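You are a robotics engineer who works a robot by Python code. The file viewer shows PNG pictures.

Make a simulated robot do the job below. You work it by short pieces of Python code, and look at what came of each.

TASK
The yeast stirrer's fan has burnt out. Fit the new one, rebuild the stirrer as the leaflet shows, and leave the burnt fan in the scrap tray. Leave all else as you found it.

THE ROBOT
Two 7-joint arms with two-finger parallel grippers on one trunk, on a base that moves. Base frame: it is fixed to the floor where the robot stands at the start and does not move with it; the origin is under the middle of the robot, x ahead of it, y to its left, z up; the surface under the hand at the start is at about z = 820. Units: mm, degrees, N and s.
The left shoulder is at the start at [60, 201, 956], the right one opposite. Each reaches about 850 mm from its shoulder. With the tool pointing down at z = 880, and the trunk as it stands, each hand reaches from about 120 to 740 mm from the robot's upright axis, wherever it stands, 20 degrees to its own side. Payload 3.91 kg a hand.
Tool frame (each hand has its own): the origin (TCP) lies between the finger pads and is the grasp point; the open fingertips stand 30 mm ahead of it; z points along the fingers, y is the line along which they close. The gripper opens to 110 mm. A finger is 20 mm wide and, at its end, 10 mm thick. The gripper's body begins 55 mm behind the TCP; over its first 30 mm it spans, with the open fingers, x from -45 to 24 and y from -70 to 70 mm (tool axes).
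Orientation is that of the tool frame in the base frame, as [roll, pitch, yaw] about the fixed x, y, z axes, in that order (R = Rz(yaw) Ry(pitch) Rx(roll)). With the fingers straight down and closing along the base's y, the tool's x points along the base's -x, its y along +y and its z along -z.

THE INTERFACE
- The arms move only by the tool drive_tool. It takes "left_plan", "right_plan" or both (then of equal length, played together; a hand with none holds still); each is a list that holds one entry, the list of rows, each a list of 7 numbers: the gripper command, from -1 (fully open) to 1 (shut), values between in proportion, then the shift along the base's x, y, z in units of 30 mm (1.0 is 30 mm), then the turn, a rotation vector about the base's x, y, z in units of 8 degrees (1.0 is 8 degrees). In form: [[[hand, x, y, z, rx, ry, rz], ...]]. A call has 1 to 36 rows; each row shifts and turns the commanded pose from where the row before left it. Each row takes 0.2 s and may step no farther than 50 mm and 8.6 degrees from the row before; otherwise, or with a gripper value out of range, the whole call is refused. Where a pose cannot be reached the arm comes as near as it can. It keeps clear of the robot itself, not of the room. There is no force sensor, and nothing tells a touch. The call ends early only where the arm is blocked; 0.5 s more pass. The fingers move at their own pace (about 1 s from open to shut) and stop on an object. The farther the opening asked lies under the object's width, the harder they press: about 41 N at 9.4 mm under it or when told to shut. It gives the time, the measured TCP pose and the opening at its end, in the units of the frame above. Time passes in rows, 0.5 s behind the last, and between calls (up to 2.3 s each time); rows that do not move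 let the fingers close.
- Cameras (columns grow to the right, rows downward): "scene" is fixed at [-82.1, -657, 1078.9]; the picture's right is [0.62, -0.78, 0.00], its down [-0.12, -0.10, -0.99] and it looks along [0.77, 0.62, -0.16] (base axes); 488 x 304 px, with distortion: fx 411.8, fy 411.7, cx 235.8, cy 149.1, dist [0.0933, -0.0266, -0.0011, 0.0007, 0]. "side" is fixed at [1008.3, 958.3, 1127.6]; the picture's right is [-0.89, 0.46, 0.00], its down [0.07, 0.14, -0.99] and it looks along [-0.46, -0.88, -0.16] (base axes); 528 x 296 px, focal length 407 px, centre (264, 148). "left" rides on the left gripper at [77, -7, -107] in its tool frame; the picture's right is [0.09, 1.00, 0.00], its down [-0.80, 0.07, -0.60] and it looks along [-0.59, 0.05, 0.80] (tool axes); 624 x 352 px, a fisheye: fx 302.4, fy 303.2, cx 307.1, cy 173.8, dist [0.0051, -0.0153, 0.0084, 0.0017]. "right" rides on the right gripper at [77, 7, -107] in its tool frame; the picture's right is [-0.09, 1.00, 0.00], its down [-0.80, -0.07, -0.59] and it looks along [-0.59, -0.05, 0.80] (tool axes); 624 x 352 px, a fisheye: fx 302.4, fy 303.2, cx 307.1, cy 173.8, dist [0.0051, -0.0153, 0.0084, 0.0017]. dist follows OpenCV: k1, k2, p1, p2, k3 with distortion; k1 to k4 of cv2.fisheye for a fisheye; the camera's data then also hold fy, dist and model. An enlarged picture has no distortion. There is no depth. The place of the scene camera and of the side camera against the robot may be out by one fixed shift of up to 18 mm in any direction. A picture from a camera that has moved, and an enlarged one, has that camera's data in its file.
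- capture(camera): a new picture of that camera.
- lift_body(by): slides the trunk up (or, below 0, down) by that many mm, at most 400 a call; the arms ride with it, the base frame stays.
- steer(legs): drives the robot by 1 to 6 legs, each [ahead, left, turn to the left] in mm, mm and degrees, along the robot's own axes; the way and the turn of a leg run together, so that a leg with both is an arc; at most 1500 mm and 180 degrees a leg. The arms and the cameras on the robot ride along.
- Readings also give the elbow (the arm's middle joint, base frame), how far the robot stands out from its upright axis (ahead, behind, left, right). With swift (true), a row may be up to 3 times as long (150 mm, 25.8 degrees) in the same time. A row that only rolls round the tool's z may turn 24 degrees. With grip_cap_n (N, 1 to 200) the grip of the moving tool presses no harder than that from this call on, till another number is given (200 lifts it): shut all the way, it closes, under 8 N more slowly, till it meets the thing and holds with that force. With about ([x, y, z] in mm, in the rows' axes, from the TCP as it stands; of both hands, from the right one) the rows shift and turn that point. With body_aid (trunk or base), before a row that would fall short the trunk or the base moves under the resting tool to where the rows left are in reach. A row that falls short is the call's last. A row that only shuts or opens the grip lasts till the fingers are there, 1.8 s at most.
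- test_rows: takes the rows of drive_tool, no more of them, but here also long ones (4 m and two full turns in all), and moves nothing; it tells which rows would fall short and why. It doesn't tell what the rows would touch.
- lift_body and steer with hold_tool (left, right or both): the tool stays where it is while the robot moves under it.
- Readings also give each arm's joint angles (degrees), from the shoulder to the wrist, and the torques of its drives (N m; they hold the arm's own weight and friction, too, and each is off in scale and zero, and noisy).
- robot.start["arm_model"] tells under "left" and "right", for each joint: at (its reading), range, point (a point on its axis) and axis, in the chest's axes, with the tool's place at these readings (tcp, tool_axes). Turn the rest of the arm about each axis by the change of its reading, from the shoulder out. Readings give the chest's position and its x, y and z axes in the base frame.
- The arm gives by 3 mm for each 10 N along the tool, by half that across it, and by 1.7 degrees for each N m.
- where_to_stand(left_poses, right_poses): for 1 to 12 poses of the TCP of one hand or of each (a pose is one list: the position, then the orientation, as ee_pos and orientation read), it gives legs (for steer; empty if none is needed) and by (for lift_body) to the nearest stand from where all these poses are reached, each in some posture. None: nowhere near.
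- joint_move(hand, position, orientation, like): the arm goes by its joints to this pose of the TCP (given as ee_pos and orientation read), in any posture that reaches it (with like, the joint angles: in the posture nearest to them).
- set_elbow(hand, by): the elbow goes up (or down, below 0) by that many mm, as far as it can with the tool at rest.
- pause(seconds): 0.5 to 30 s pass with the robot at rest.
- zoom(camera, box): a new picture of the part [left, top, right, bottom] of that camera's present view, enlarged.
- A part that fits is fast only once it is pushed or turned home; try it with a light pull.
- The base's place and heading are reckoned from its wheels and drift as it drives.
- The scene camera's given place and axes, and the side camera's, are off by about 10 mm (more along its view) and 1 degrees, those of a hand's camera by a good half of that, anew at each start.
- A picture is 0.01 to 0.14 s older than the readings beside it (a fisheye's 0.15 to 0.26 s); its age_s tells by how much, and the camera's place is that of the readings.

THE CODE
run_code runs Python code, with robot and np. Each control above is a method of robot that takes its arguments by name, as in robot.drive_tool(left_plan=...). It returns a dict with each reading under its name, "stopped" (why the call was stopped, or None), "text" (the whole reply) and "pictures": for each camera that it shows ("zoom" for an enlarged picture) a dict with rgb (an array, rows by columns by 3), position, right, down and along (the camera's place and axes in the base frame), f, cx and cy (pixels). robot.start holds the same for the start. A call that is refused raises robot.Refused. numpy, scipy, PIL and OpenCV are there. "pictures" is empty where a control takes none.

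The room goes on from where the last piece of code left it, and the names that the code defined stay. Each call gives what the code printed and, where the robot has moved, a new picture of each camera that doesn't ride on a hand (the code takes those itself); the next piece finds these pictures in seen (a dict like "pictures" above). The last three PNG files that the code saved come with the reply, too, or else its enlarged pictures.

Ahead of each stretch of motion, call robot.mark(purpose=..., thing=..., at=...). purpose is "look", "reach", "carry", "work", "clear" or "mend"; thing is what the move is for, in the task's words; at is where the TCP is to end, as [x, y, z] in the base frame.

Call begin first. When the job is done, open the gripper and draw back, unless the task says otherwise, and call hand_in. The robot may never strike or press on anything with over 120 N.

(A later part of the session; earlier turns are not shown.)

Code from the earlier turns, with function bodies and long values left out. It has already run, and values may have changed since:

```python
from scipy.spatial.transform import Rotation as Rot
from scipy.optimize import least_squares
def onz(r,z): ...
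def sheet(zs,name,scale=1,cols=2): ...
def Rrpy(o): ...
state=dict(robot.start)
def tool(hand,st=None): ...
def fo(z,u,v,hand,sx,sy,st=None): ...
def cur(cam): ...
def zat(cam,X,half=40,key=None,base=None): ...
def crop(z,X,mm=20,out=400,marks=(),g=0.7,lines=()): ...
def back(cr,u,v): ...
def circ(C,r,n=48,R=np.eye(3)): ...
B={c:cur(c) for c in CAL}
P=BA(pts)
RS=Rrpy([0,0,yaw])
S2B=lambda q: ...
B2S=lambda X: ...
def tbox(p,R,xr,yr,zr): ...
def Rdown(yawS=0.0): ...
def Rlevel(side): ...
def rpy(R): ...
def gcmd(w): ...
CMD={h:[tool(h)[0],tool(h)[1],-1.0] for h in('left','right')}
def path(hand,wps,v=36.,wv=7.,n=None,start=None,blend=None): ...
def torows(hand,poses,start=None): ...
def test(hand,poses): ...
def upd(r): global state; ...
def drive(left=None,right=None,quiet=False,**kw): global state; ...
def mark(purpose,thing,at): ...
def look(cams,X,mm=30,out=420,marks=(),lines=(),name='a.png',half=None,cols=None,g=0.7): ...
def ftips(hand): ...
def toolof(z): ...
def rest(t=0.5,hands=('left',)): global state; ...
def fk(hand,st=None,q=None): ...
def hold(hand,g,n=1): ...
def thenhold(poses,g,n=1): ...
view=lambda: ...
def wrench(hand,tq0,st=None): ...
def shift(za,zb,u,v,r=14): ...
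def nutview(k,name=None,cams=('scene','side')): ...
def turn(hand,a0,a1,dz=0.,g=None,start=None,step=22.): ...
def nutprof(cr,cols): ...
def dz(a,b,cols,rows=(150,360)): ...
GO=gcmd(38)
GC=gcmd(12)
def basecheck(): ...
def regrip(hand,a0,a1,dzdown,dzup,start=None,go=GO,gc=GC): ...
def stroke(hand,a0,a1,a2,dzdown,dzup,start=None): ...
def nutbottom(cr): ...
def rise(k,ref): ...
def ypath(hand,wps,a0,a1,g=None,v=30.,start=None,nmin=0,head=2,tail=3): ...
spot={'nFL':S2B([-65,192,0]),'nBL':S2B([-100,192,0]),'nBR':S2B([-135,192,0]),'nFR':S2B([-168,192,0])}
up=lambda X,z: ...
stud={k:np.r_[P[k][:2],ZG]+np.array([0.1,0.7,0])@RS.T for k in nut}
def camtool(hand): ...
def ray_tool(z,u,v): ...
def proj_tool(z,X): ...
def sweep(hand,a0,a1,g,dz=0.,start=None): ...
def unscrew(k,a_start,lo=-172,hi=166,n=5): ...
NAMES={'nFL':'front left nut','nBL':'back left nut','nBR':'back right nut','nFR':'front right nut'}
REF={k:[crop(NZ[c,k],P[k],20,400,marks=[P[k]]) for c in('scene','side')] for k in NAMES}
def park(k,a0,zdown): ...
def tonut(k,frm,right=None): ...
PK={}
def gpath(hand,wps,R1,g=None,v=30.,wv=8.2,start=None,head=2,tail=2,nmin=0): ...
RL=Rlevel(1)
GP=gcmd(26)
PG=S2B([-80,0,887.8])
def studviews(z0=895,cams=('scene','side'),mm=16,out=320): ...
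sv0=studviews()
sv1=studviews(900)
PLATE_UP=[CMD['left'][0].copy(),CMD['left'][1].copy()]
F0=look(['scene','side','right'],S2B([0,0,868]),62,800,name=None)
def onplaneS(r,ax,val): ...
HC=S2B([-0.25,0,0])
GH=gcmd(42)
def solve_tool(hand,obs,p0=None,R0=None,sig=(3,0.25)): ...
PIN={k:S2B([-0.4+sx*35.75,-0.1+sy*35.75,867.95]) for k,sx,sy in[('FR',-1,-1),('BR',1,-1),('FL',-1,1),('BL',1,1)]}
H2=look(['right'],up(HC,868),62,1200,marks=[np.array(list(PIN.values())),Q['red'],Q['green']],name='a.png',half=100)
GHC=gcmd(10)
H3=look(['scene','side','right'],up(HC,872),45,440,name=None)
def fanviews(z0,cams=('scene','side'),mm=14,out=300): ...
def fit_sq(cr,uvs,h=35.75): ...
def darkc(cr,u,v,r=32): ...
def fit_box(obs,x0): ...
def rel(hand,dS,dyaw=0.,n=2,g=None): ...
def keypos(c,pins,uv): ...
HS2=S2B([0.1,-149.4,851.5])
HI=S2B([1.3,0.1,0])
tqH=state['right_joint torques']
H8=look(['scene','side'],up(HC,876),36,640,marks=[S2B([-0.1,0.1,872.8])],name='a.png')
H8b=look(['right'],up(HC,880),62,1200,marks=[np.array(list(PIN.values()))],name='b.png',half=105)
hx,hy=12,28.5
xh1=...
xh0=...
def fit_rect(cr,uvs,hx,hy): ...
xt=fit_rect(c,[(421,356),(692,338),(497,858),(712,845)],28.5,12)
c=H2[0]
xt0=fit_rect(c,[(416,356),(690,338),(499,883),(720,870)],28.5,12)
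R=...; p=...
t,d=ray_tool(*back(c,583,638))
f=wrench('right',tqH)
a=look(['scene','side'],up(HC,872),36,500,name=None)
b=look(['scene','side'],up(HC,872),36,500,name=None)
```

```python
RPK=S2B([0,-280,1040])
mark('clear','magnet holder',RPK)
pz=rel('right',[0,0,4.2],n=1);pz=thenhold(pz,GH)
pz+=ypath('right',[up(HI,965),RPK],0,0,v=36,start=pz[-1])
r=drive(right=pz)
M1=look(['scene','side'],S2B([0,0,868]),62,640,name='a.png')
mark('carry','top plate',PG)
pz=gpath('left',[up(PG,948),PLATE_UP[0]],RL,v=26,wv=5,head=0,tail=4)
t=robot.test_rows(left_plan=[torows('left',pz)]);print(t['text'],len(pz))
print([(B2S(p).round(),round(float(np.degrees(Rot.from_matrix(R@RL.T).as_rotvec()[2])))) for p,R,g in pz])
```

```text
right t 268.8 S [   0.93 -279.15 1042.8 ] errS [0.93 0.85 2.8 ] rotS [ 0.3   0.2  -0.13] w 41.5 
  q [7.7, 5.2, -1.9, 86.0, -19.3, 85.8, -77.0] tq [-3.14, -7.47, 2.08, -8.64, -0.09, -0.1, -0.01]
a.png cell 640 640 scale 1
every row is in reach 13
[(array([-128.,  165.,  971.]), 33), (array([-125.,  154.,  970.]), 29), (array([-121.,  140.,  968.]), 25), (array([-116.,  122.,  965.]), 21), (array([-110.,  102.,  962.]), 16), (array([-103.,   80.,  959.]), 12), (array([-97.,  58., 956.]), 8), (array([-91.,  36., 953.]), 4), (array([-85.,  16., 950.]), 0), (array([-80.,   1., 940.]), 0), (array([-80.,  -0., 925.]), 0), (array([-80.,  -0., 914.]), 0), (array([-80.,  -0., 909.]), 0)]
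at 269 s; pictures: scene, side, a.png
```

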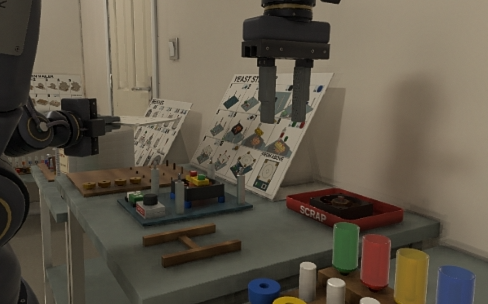

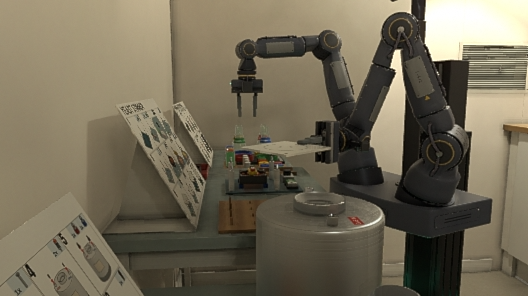

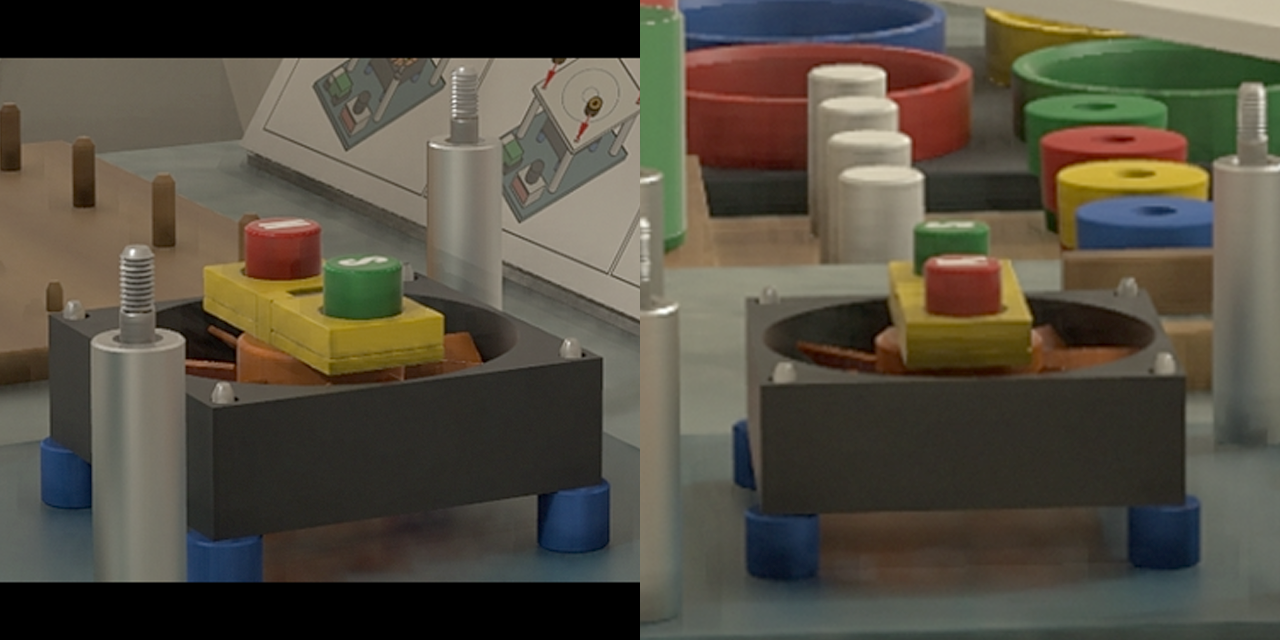

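```python
def plate_pts(p,R):
    loc=(S2B(np.array([[-78,-78,890.7],[78,-78,890.7],[78,78,890.7],[-78,78,890.7],[-78,-78,890.7]]))-PG)@RL
    return loc@R.T+p
pp=plate_pts(CMD['left'][0],CMD['left'][1])
a=look(['scene','side'],pp[:4].mean(0),125,900,lines=[pp],name=None);sheet(a,'a.png',cols=1)
```

```text
a.png cell 900 900 scale 1
at 269 s; pictures: a.png
```

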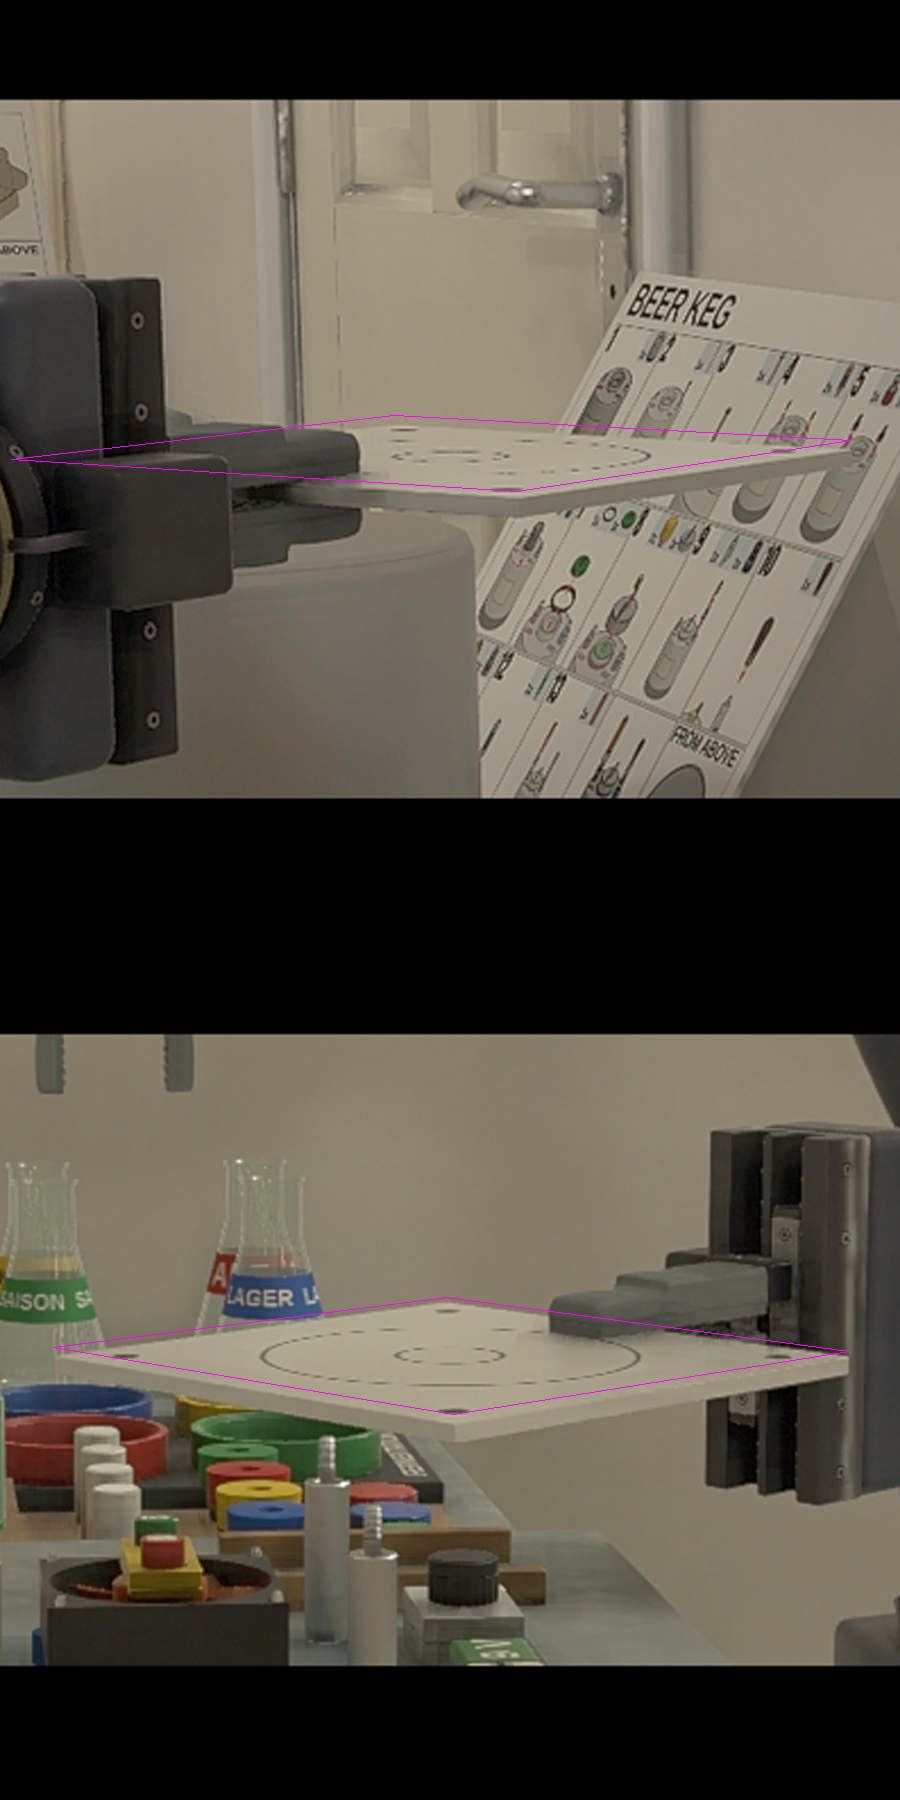

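```python
pz=gpath('left',[up(PG,948),PLATE_UP[0]+[0,0,1.5]],RL,v=24,wv=5,head=0,tail=4)
r=drive(left=pz);tqP=state['left_joint torques']
sv2=studviews(900);sheet(sv1+sv2,'a.png',cols=4)
```

```text
left t 271.9 S [-79.89  -0.86 910.7 ] errS [ 0.11 -0.86  0.4 ] rotS [-0.1   0.2   0.02] w 4.5 
  q [-59.5, 55.4, -15.3, 130.7, -152.3, 81.1, 85.0] tq [-3.12, -11.37, -0.41, -2.79, -0.09, 1.4, -0.05]
a.png cell 320 320 scale 1
at 272 s; pictures: scene, side, a.png
```

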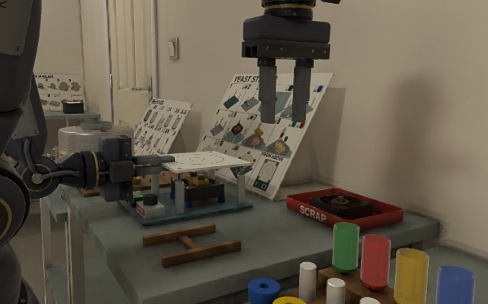

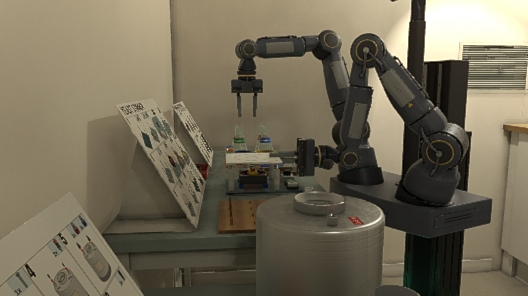

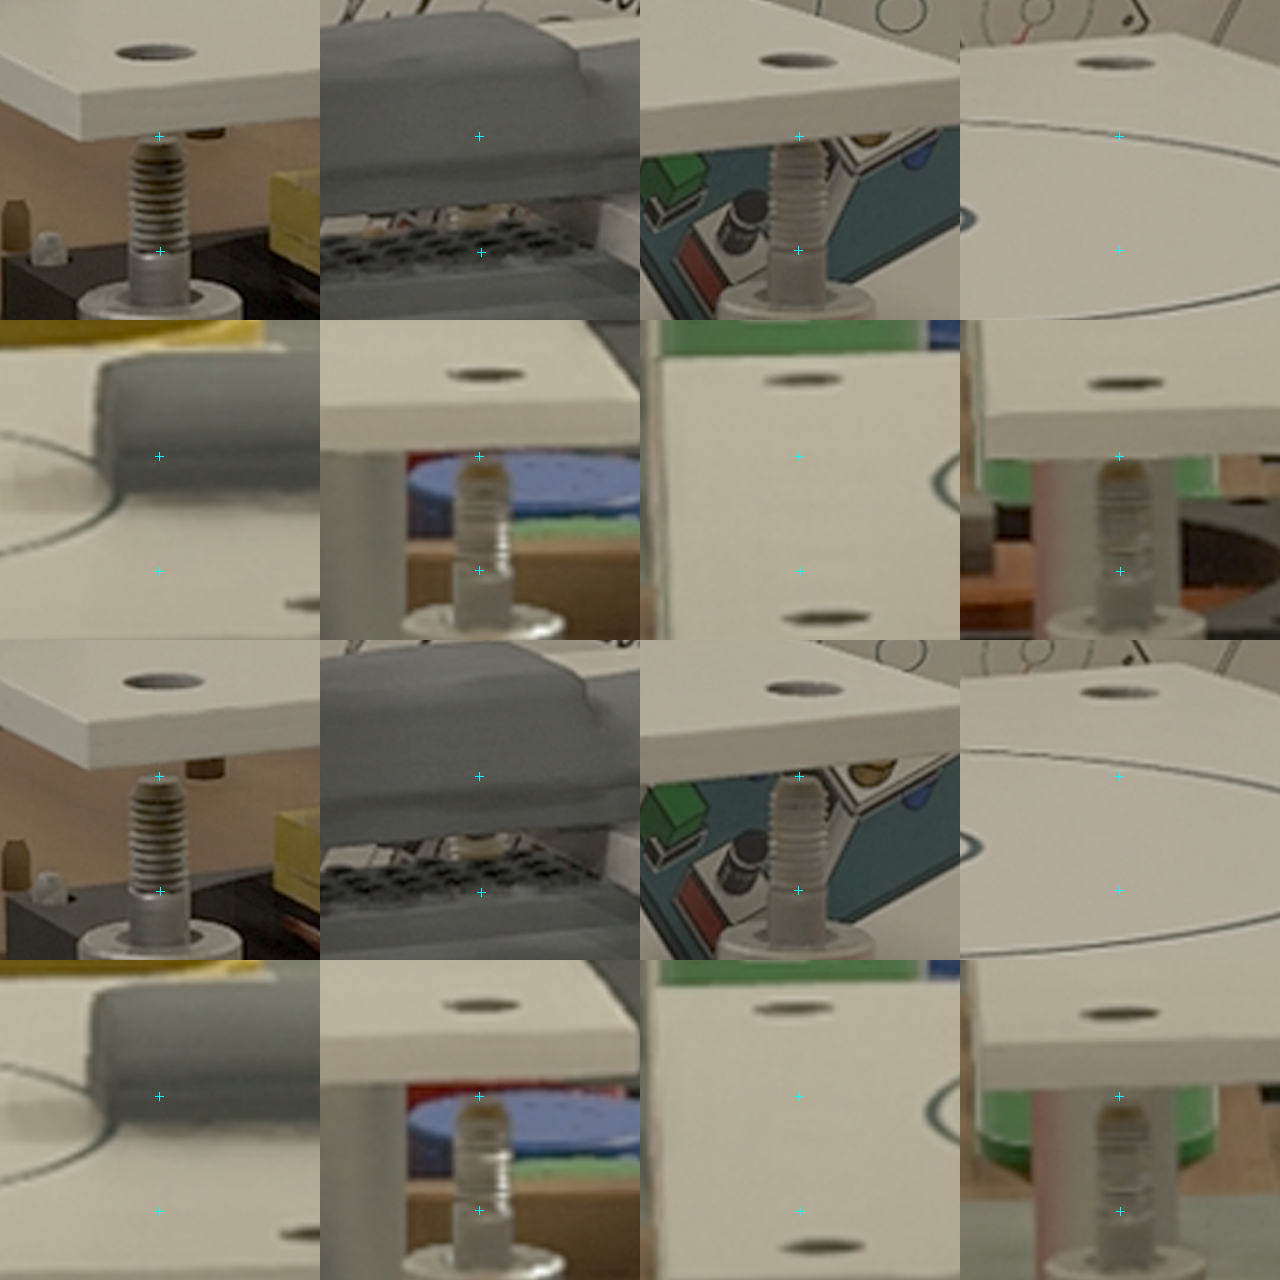

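```python
mark('work','top plate',PG)
r=drive(left=rel('left',[-0.4,0,-9],n=3));f=wrench('left',tqP);print(f)
sv3=studviews(898)
if abs(f[2])<4.5:
    r=drive(left=rel('left',[0,0,PG[2]-0.3-CMD['left'][0][2]],n=4));print(wrench('left',tqP))
sv4=studviews();sheet(sv3+sv4,'a.png',cols=4)
```

```text
left t 272.9 S [-81.94  -0.05 901.5 ] errS [-1.54 -0.05  0.2 ] rotS [-0.1   0.2   0.02] w 4.5 
  q [-59.1, 57.4, -14.9, 130.5, -152.2, 82.6, 85.8] tq [-3.01, -12.03, -0.87, -1.99, -0.04, 1.46, 0.02]
[-2.21  2.19  2.08 -0.05  0.34 -0.37]
left t 273.9 S [-79.58  -0.84 890.1 ] errS [ 0.82 -0.84  2.6 ] rotS [-0.   -0.3  -0.08] w 4.5 
  q [-58.3, 60.3, -14.7, 129.9, -152.4, 85.0, 87.1] tq [-1.94, -9.58, -0.03, -1.28, -0.01, 0.13, 0.02]
[-0.21  1.23 -4.19 -0.09  0.4  -0.22]
a.png cell 320 320 scale 1
at 274 s; pictures: scene, side, a.png
```

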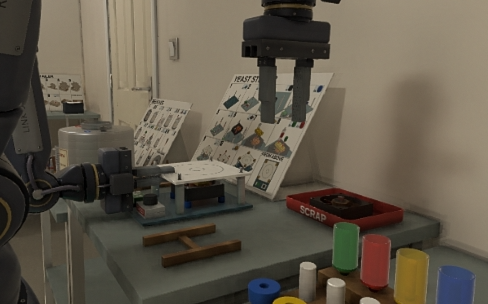

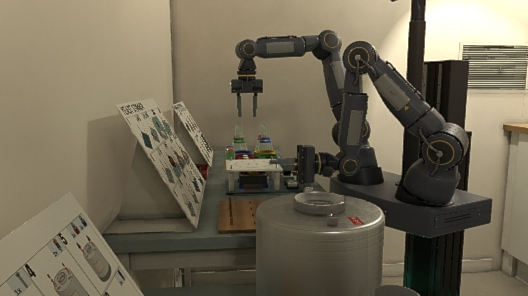

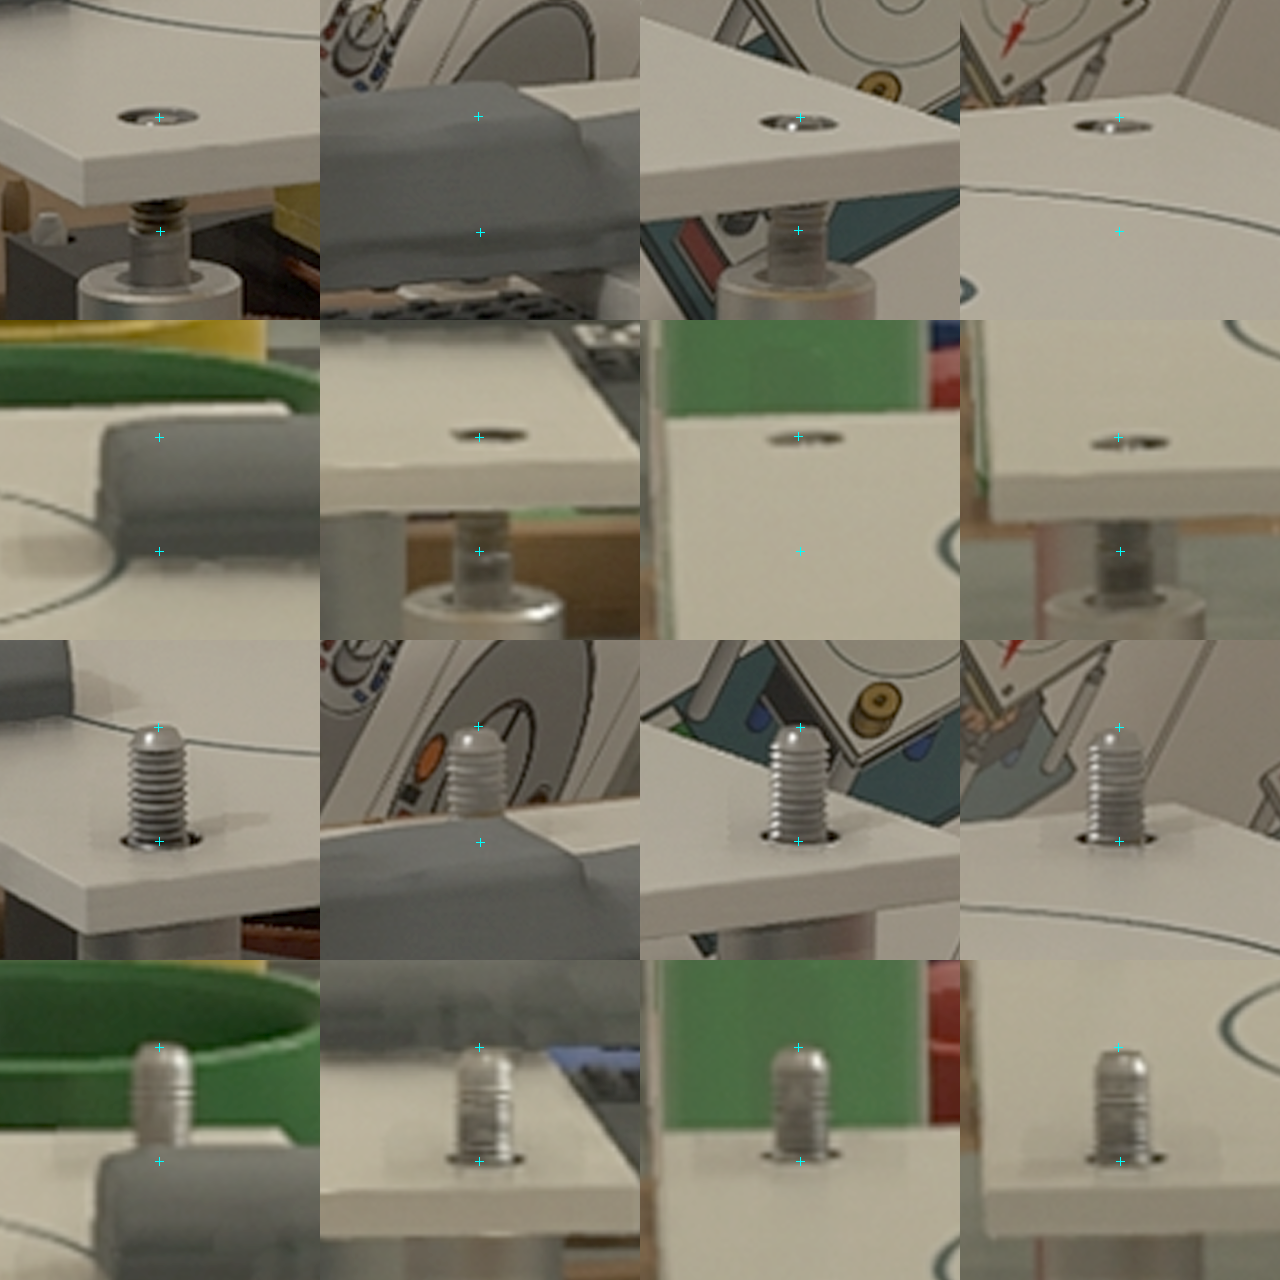

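```python
mark('clear','top plate',S2B([-122,0,889]))
pz=rel('left',[0,0,1.2],n=1);pz=thenhold(pz,GP)
pz+=path('left',[(S2B([-122,0,890]),None,None)],v=18,start=pz[-1])
r=drive(left=pz)
sv5=studviews();sheet(sv0+sv5,'b.png',cols=4)
ZB=861.0
def boardnut(k,uv):
    return onz(ray_tool(*back(PK[k][0],*uv)),22.3)
print({k:boardnut(k,uv) for k,uv in{'nBL':(200,222),'nBR':(201,218),'nFR':(198,242)}.items()})
mark('reach',NAMES['nFR'],up(spot['nFR'],ZB))
pz=gpath('left',[S2B([-130,5,935]),S2B([-150,90,960]),up(spot['nFR'],935),up(spot['nFR']+np.array([0.5,0,0])@RS.T,ZB)],Rdown(0),g=GO,head=3,tail=4)
t=robot.test_rows(left_plan=[torows('left',pz)]);print(t['text'],len(pz))
if 'every row' in t['text']:
    r=drive(left=pz)
    G1=look(['left','scene'],up(spot['nFR'],836),22,500,marks=[up(spot['nFR'],839.3),ftips('left')])
```

```text
left t 276.0 S [-121.12    0.02  890.7 ] errS [0.88 0.02 0.7 ] rotS [ 0.1   0.2  -0.08] w 25.8 
  q [-61.4, 59.8, -12.6, 136.9, -148.1, 90.2, 89.0] tq [-1.79, -10.62, -1.04, -1.15, -0.08, 1.08, -0.01]
b.png cell 320 320 scale 1
{'nBL': array([-0.7 ,  0.57, 22.3 ]), 'nBR': array([ 0.03, -0.09, 22.3 ]), 'nFR': array([-0.02, -0.16, 22.3 ])}
every row is in reach 22
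left t 280.6 S [-167.77  191.82  861.2 ] errS [-0.27 -0.18  0.2 ] rotS [-0.3  -0.1  -0.08] w 37.6 
  q [-23.6, 26.4, -9.6, 109.2, -19.3, 51.3, 5.9] tq [-3.78, -9.09, 1.13, -4.53, -0.05, -0.15, 0.07]
a.png cell 500 500 scale 1
at 281 s; pictures: scene, side, b.png, a.png
```

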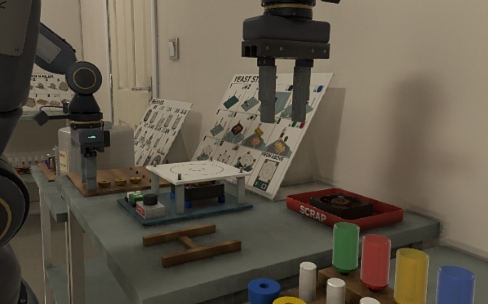

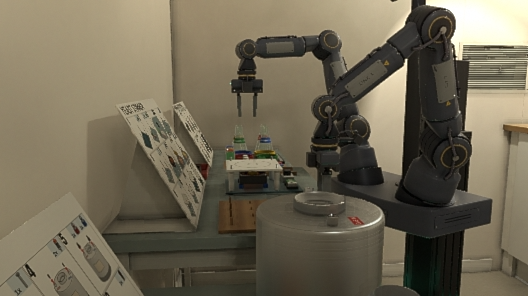

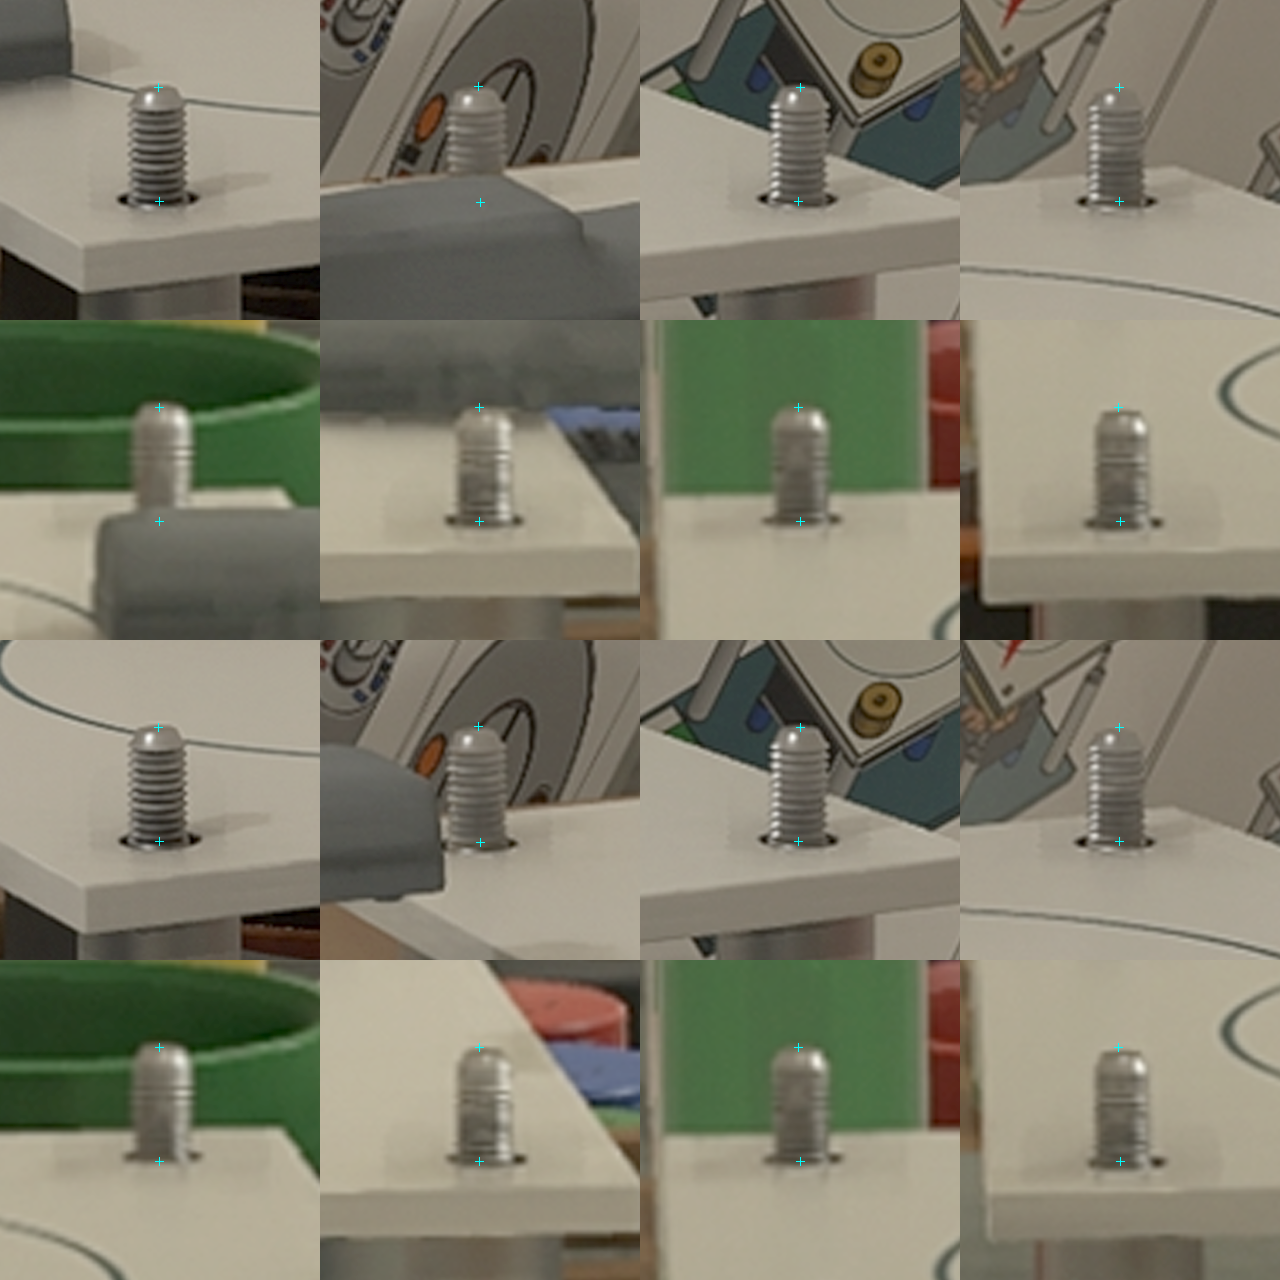

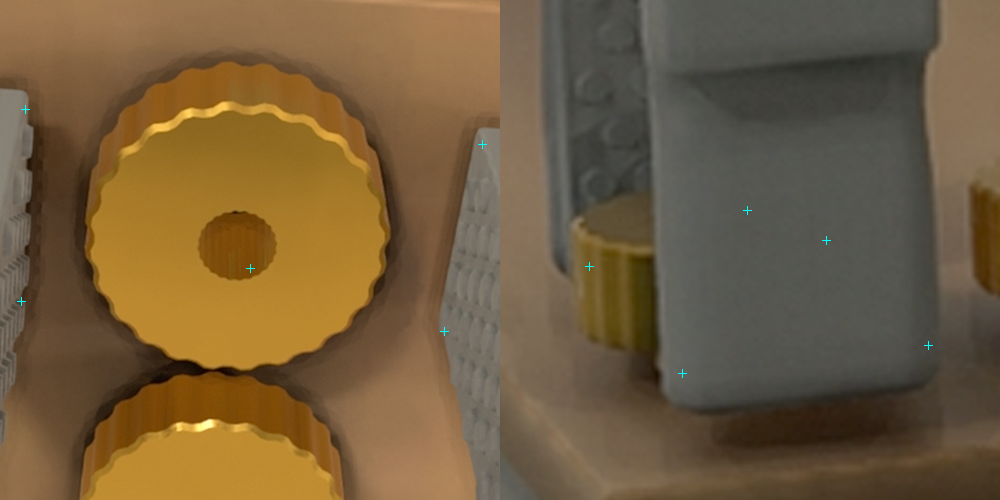

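```python
print(onz(ray_tool(*back(G1[0],237,245)),21.7))
def tostud(k,hi,zh=939.5,ztop=962):
    r=drive(left=hold('left',GC),quiet=True)
    mark('carry',NAMES[k],up(stud[k],930))
    s0=B2S(CMD['left'][0]);s1=B2S(stud[k])
    wps=[up(CMD['left'][0],905),up(S2B([s0[0]*0.7+s1[0]*0.3,135,0]),958)]
    wps+=[up(S2B([35,-15,0]),958),up(stud[k],946)] if k=='nBR' else [up(stud[k],ztop)]
    pz=ypath('left',wps+[up(stud[k],zh)],0,hi,head=1,tail=2)
    t=robot.test_rows(left_plan=[torows('left',pz)])
    if 'every row' not in t['text']: print(t['text']);return
    r=drive(left=pz)
    return hoverview(k)
def hoverview(k,name='a.png'):
    cs=[]
    for c in('scene','side'):
        z=zat(c,up(P[k],903),40,base=B[c]);cs.append(crop(z,up(P[k],903),16,640,marks=[up(P[k],902.3)]))
    cs+=look(['left'],up(P[k],912),22,640,name=None);sheet(cs,name,cols=2);return cs
V=tostud('nFR',152)
```

```text
[ 0.84 -0.69 21.7 ]
left t 286.1 S [-62.58 -62.73 940.7 ] errS [1.25 0.44 1.2 ] rotS [-0.05 -0.09 -0.08] w 24.5 
  q [-65.1, 53.8, -33.3, 70.9, 11.7, 74.4, 166.5] tq [-2.9, -14.37, -1.45, -5.98, 0.01, -0.19, -0.04]
a.png cell 640 640 scale 1
at 286 s; pictures: scene, side, a.png
```

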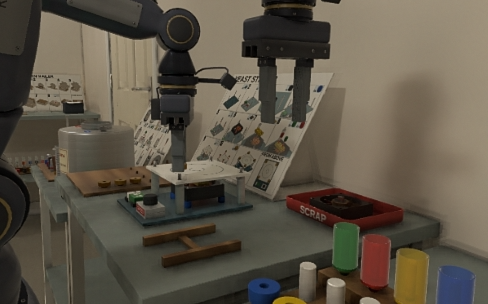

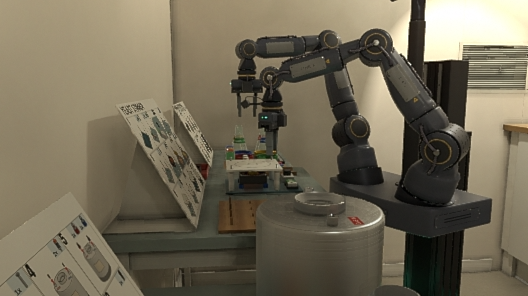

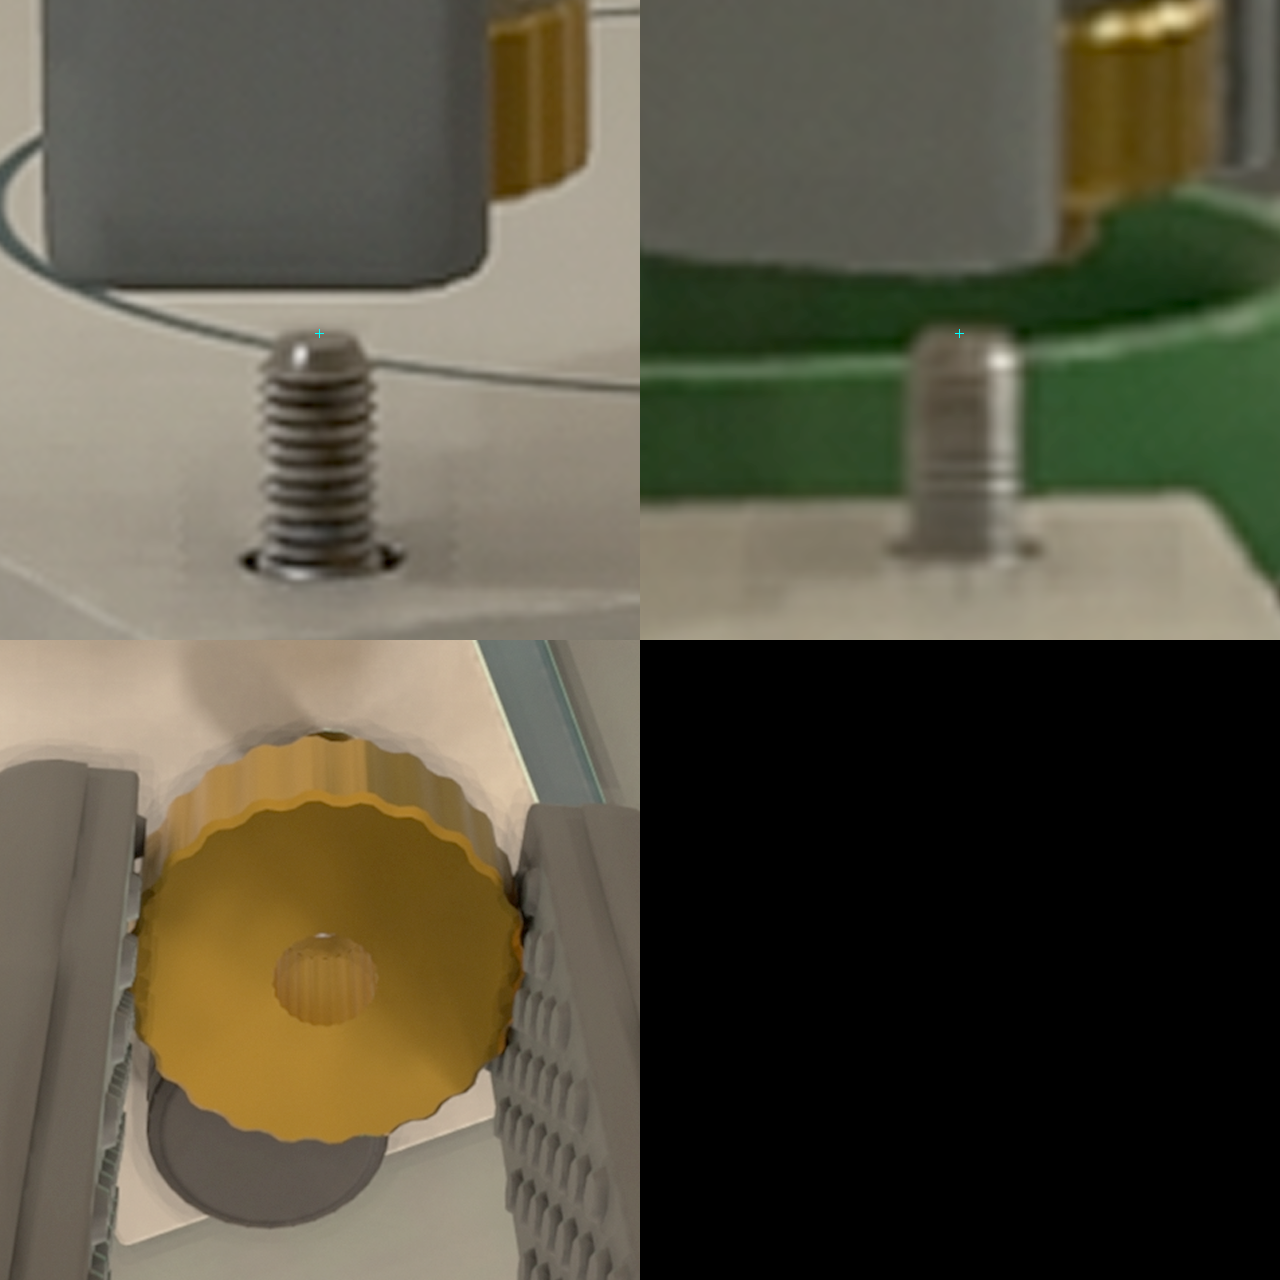

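```python
print(onz(ray_tool(*back(V[2],330,92)),49.3),onz(ray_tool(*back(V[2],326,340)),21.7))
def nv(k,z=900,name=None):
    cs=[]
    for c in('scene','side'):
        zz=zat(c,up(P[k],z),40,base=B[c]);cs.append(crop(zz,up(P[k],z),16,400,marks=[up(P[k],890.7),up(P[k],904)]))
    return cs
tqN=state['left_joint torques'];mark('work',NAMES['nFR'],up(stud['nFR'],926))
r=drive(left=rel('left',[-0.2,0,-6],n=3));f=wrench('left',tqN);print(f);a=nv('nFR')
if f[2]>-4:
    r=drive(left=rel('left',[0,0,-4.5],n=2));print(wrench('left',tqN))
sheet(a+nv('nFR'),'a.png',cols=2)
```

```text
[ 5.18  0.64 49.3 ] [-0.35  0.34 21.7 ]
left t 287.1 S [-62.26 -63.25 932.6 ] errS [ 1.76 -0.08 -0.9 ] rotS [-0.05 -0.09 -0.28] w 24.5 
  q [-65.1, 54.2, -33.1, 71.5, 11.9, 73.4, 166.4] tq [-3.02, -13.92, -1.49, -6.57, 0.06, -0.17, 0.04]
[ 2.05 -1.34  0.35  0.25  0.41  0.08]
left t 287.9 S [-64.1  -62.15 927.9 ] errS [-0.07  1.02 -1.1 ] rotS [ 0.18  0.13 -0.08] w 24.5 
  q [-65.1, 54.6, -33.1, 71.9, 11.8, 72.9, 166.5] tq [-4.83, -15.25, -0.95, -6.95, 0.54, -0.54, 0.03]
[-0.65 -2.98  1.94  0.05 -0.33  0.08]
a.png cell 400 400 scale 1
at 288 s; pictures: scene, side, a.png
```

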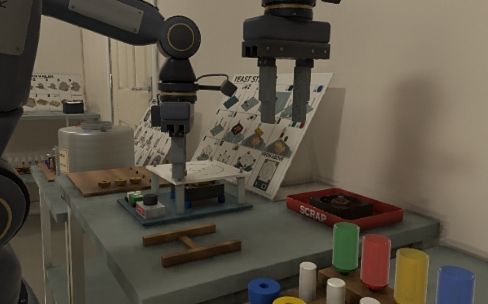

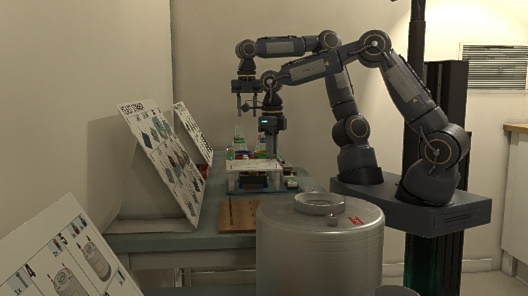

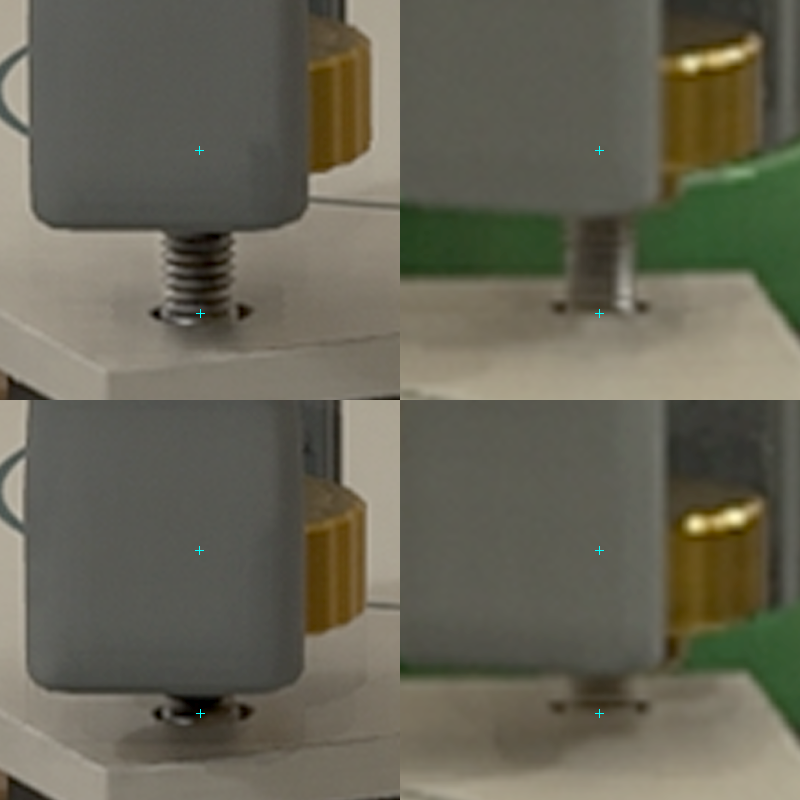

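```python
def headz(k,views=None):
    """height of the nut's head against its first, tight seat, from the yellow outline in both fixed cameras"""
    v=views or nutview(k);out=[]
    for j in(0,1):
        best=[]
        for cols in[(72,100),(300,328),(105,135),(265,295)]:
            def prof(cr):
                im=cr['rgb'].astype(float);y=(im[...,0]*.5+im[...,1]*.5-im[...,2]-0.6*np.maximum(im[...,1]-im[...,0],0)*3)/(im.sum(2)/3+10);return y[:,cols[0]:cols[1]].mean(1)
            def low(p):
                m=np.where(p[60:335]>0.42)[0]+60
                if len(m)<55: return np.nan
                i=m.max();return i+(p[i]-0.42)/max(p[i]-p[i+1],1e-6)
            best.append((low(prof(REF[k][j]))-low(prof(v[j])))/10)
        out.append(np.round(best,1))
    return v,out
def report(k,tq):
    v,h=headz(k);e=np.degrees(Rot.from_matrix(tool('left')[1]@CMD['left'][1].T).as_rotvec())[2]
    print('head',h[0],h[1],'errS',(tool('left')[0]-CMD['left'][0])@RS,'yaw err',round(float(e),2),'w',state['left_grip_width'],'J7',state['left_joint angles'][6],state['left_joint torques'][6],'F',wrench('left',tq)[:3]);return v
v0=report('nFR',tqN)
r=drive(left=sweep('left',152,-190,GC,-1.6),quiet=True);v1=report('nFR',tqN)
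sheet(REF['nFR']+v0+v1,'a.png',cols=2)
```

```text
head [nan  4. nan nan] [nan 4.  nan 3.8] errS [-0.07  1.02 -1.1 ] yaw err -0.08 w 24.5 J7 166.5 0.03 F [-0.65 -2.98  1.94]
head [ 3. nan nan nan] [4.8 3.3 nan nan] errS [-0.77 -0.22  0.2 ] yaw err -0.28 w 24.4 J7 -141.3 -0.03 F [-6.14 -1.8   3.68]
a.png cell 400 400 scale 1
at 291 s; pictures: scene, side, a.png
```

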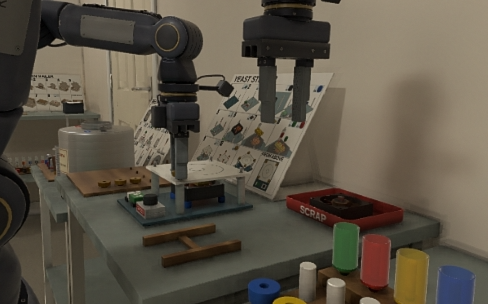

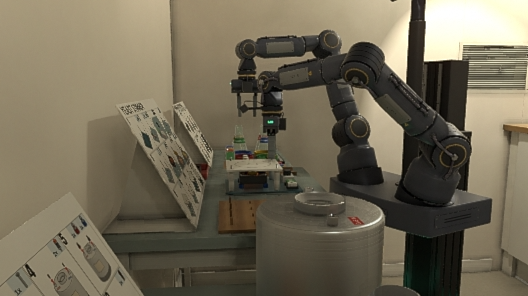

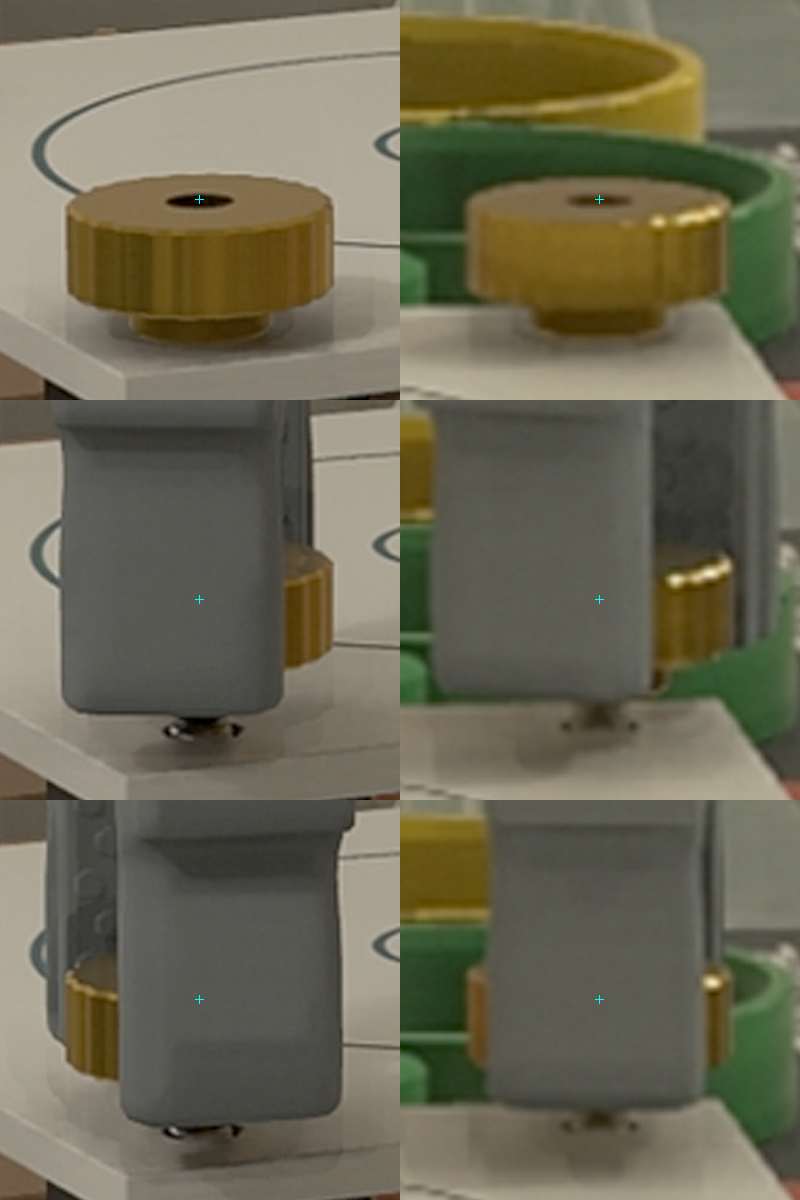

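```python
def downstroke(k,lo,hi,tq,a_from=None,a_to=None,dz=-0.95,gc=GC,**kw):
    pz=hold('left',GO);pz+=sweep('left',lo if a_from is None else a_from,hi,GO,dz,start=pz[-1]);pz=thenhold(pz,gc)
    pz+=sweep('left',hi,lo if a_to is None else a_to,gc,0,start=pz[-1])
    r=drive(left=pz,quiet=True,**kw);return report(k,tq)
vs=[]
for i in range(3): vs+=downstroke('nFR',-190,152,tqN)
sheet(REF['nFR']+vs,'a.png',cols=4)
```

```text
head [2.1 nan nan nan] [nan 2.5 nan nan] errS [0.63 0.33 0.65] yaw err -0.18 w 23.0 J7 -141.4 -0.05 F [-8.4  -0.63  4.53]
head [1.1 nan nan nan] [18.   1.5  nan  nan] errS [-0.11  0.03 -2.9 ] yaw err -0.28 w 24.4 J7 -140.8 0.01 F [-5.29 -1.69  7.54]
head [0.1 nan 0.3 nan] [nan 0.2 nan nan] errS [ 0.85 -0.77  0.35] yaw err -0.38 w 23.1 J7 -141.2 0.01 F [-9.05 -0.35  4.95]
a.png cell 400 400 scale 1
at 317 s; pictures: scene, side, a.png
```

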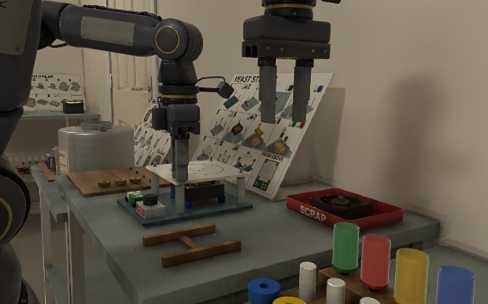

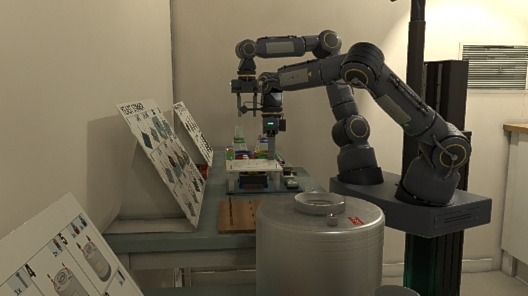

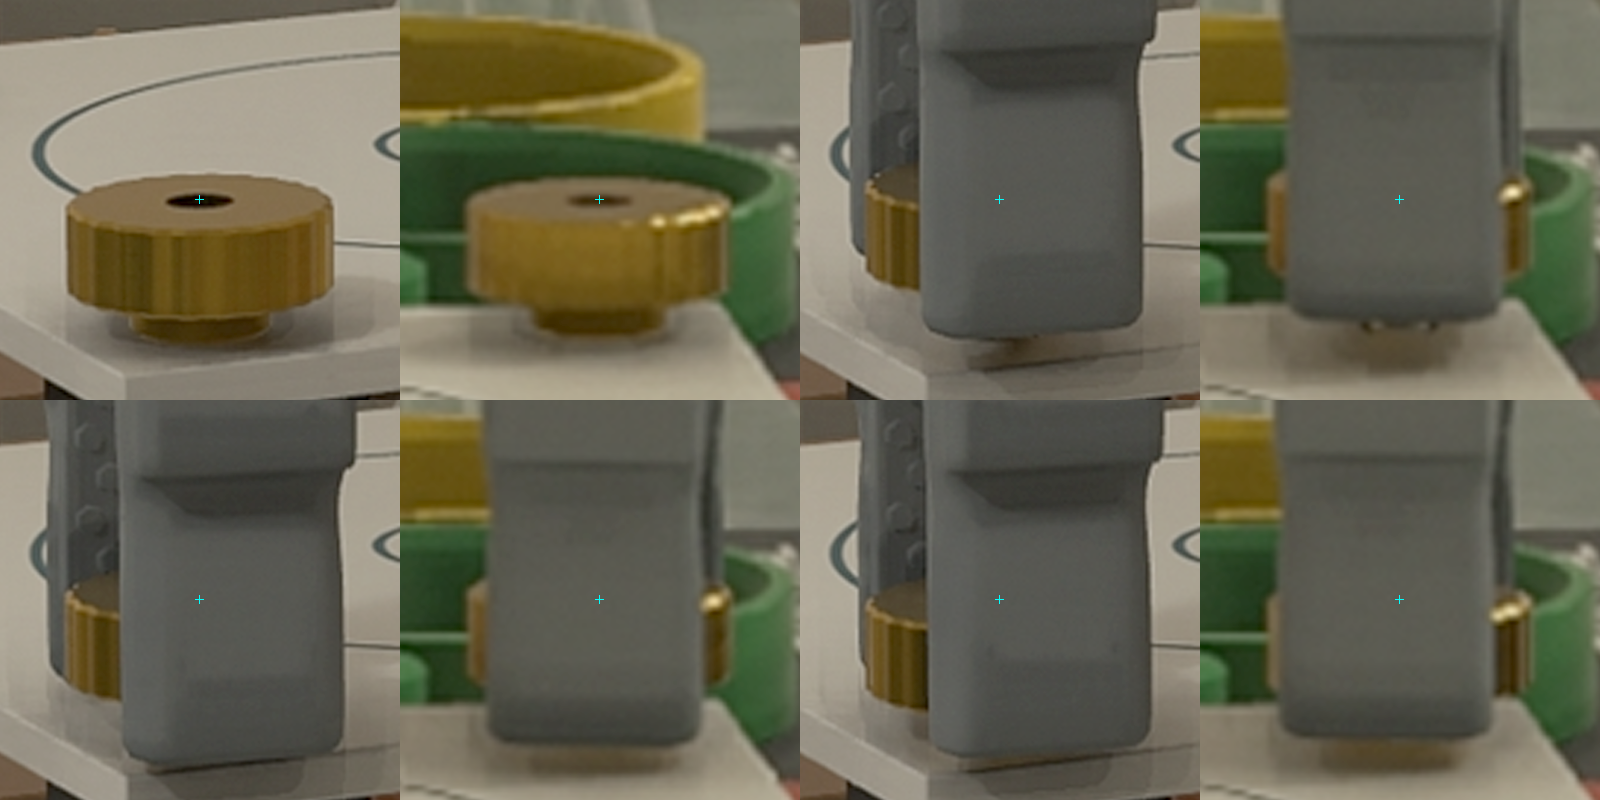

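```python
def knurl(k): return look(['left'],up(P[k],904),16,400,name=None)[0]
vs=downstroke('nFR',-190,70,tqN,a_to=20,dz=-0.2);a=20;ks=[knurl('nFR')]
for i in range(5):
    if abs(state['left_joint torques'][6])>0.3: break
    r=drive(left=sweep('left',a,a-15,GC),quiet=True);a-=15;vs=report('nFR',tqN);ks.append(knurl('nFR'))
print(a);sheet(ks+vs,'a.png',cols=4);basecheck()
```

```text
head [-0.   nan -0.2  nan] [0.5 nan 0.3 nan] errS [-0.89 -0.17 -0.35] yaw err -0.18 w 23.8 J7 49.8 -0.07 F [-4.77 -2.8  -0.99]
head [-0.1  nan -0.2  nan] [0.3 nan 0.4 nan] errS [-0.84 -0.04 -0.45] yaw err -0.18 w 23.7 J7 36.4 -0.06 F [-6.09 -2.73 -0.8 ]
head [-0.1  nan  0.3  nan] [18.  -0.1  nan  nan] errS [-0.75 -0.   -0.45] yaw err 0.12 w 23.7 J7 23.1 -0.13 F [-5.46 -3.01  1.36]
head [nan 0.1 nan nan] [ nan -0.2  nan -0. ] errS [-0.65  0.04 -0.45] yaw err 0.72 w 23.7 J7 10.2 -0.29 F [-2.19 -5.17  1.51]
head [nan  0. nan  0.] [ nan -0.3  nan -0.1] errS [-0.73  0.22 -0.45] yaw err 0.92 w 23.7 J7 -3.1 -0.56 F [-7.07 -2.39 -0.38]
-40
a.png cell 400 400 scale 1
bFL scene (array([-0.74,  0.22], dtype=float32), 0.996) side (array([ 0.3 , -0.35], dtype=float32), 0.988)
bFR scene (array([-0.55,  0.07], dtype=float32), 0.997) side (array([ 0.84, -0.09], dtype=float32), 0.991)
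knob scene (array([-0.75, -0.02], dtype=float32), 0.995) side (array([ 0.31, -0.15], dtype=float32), 0.996)
bBL scene (array([ 1.1, -0.9], dtype=float32), 0.694) side (array([0.8 , 0.19], dtype=float32), 0.997)
at 324 s; pictures: scene, side, a.png
```

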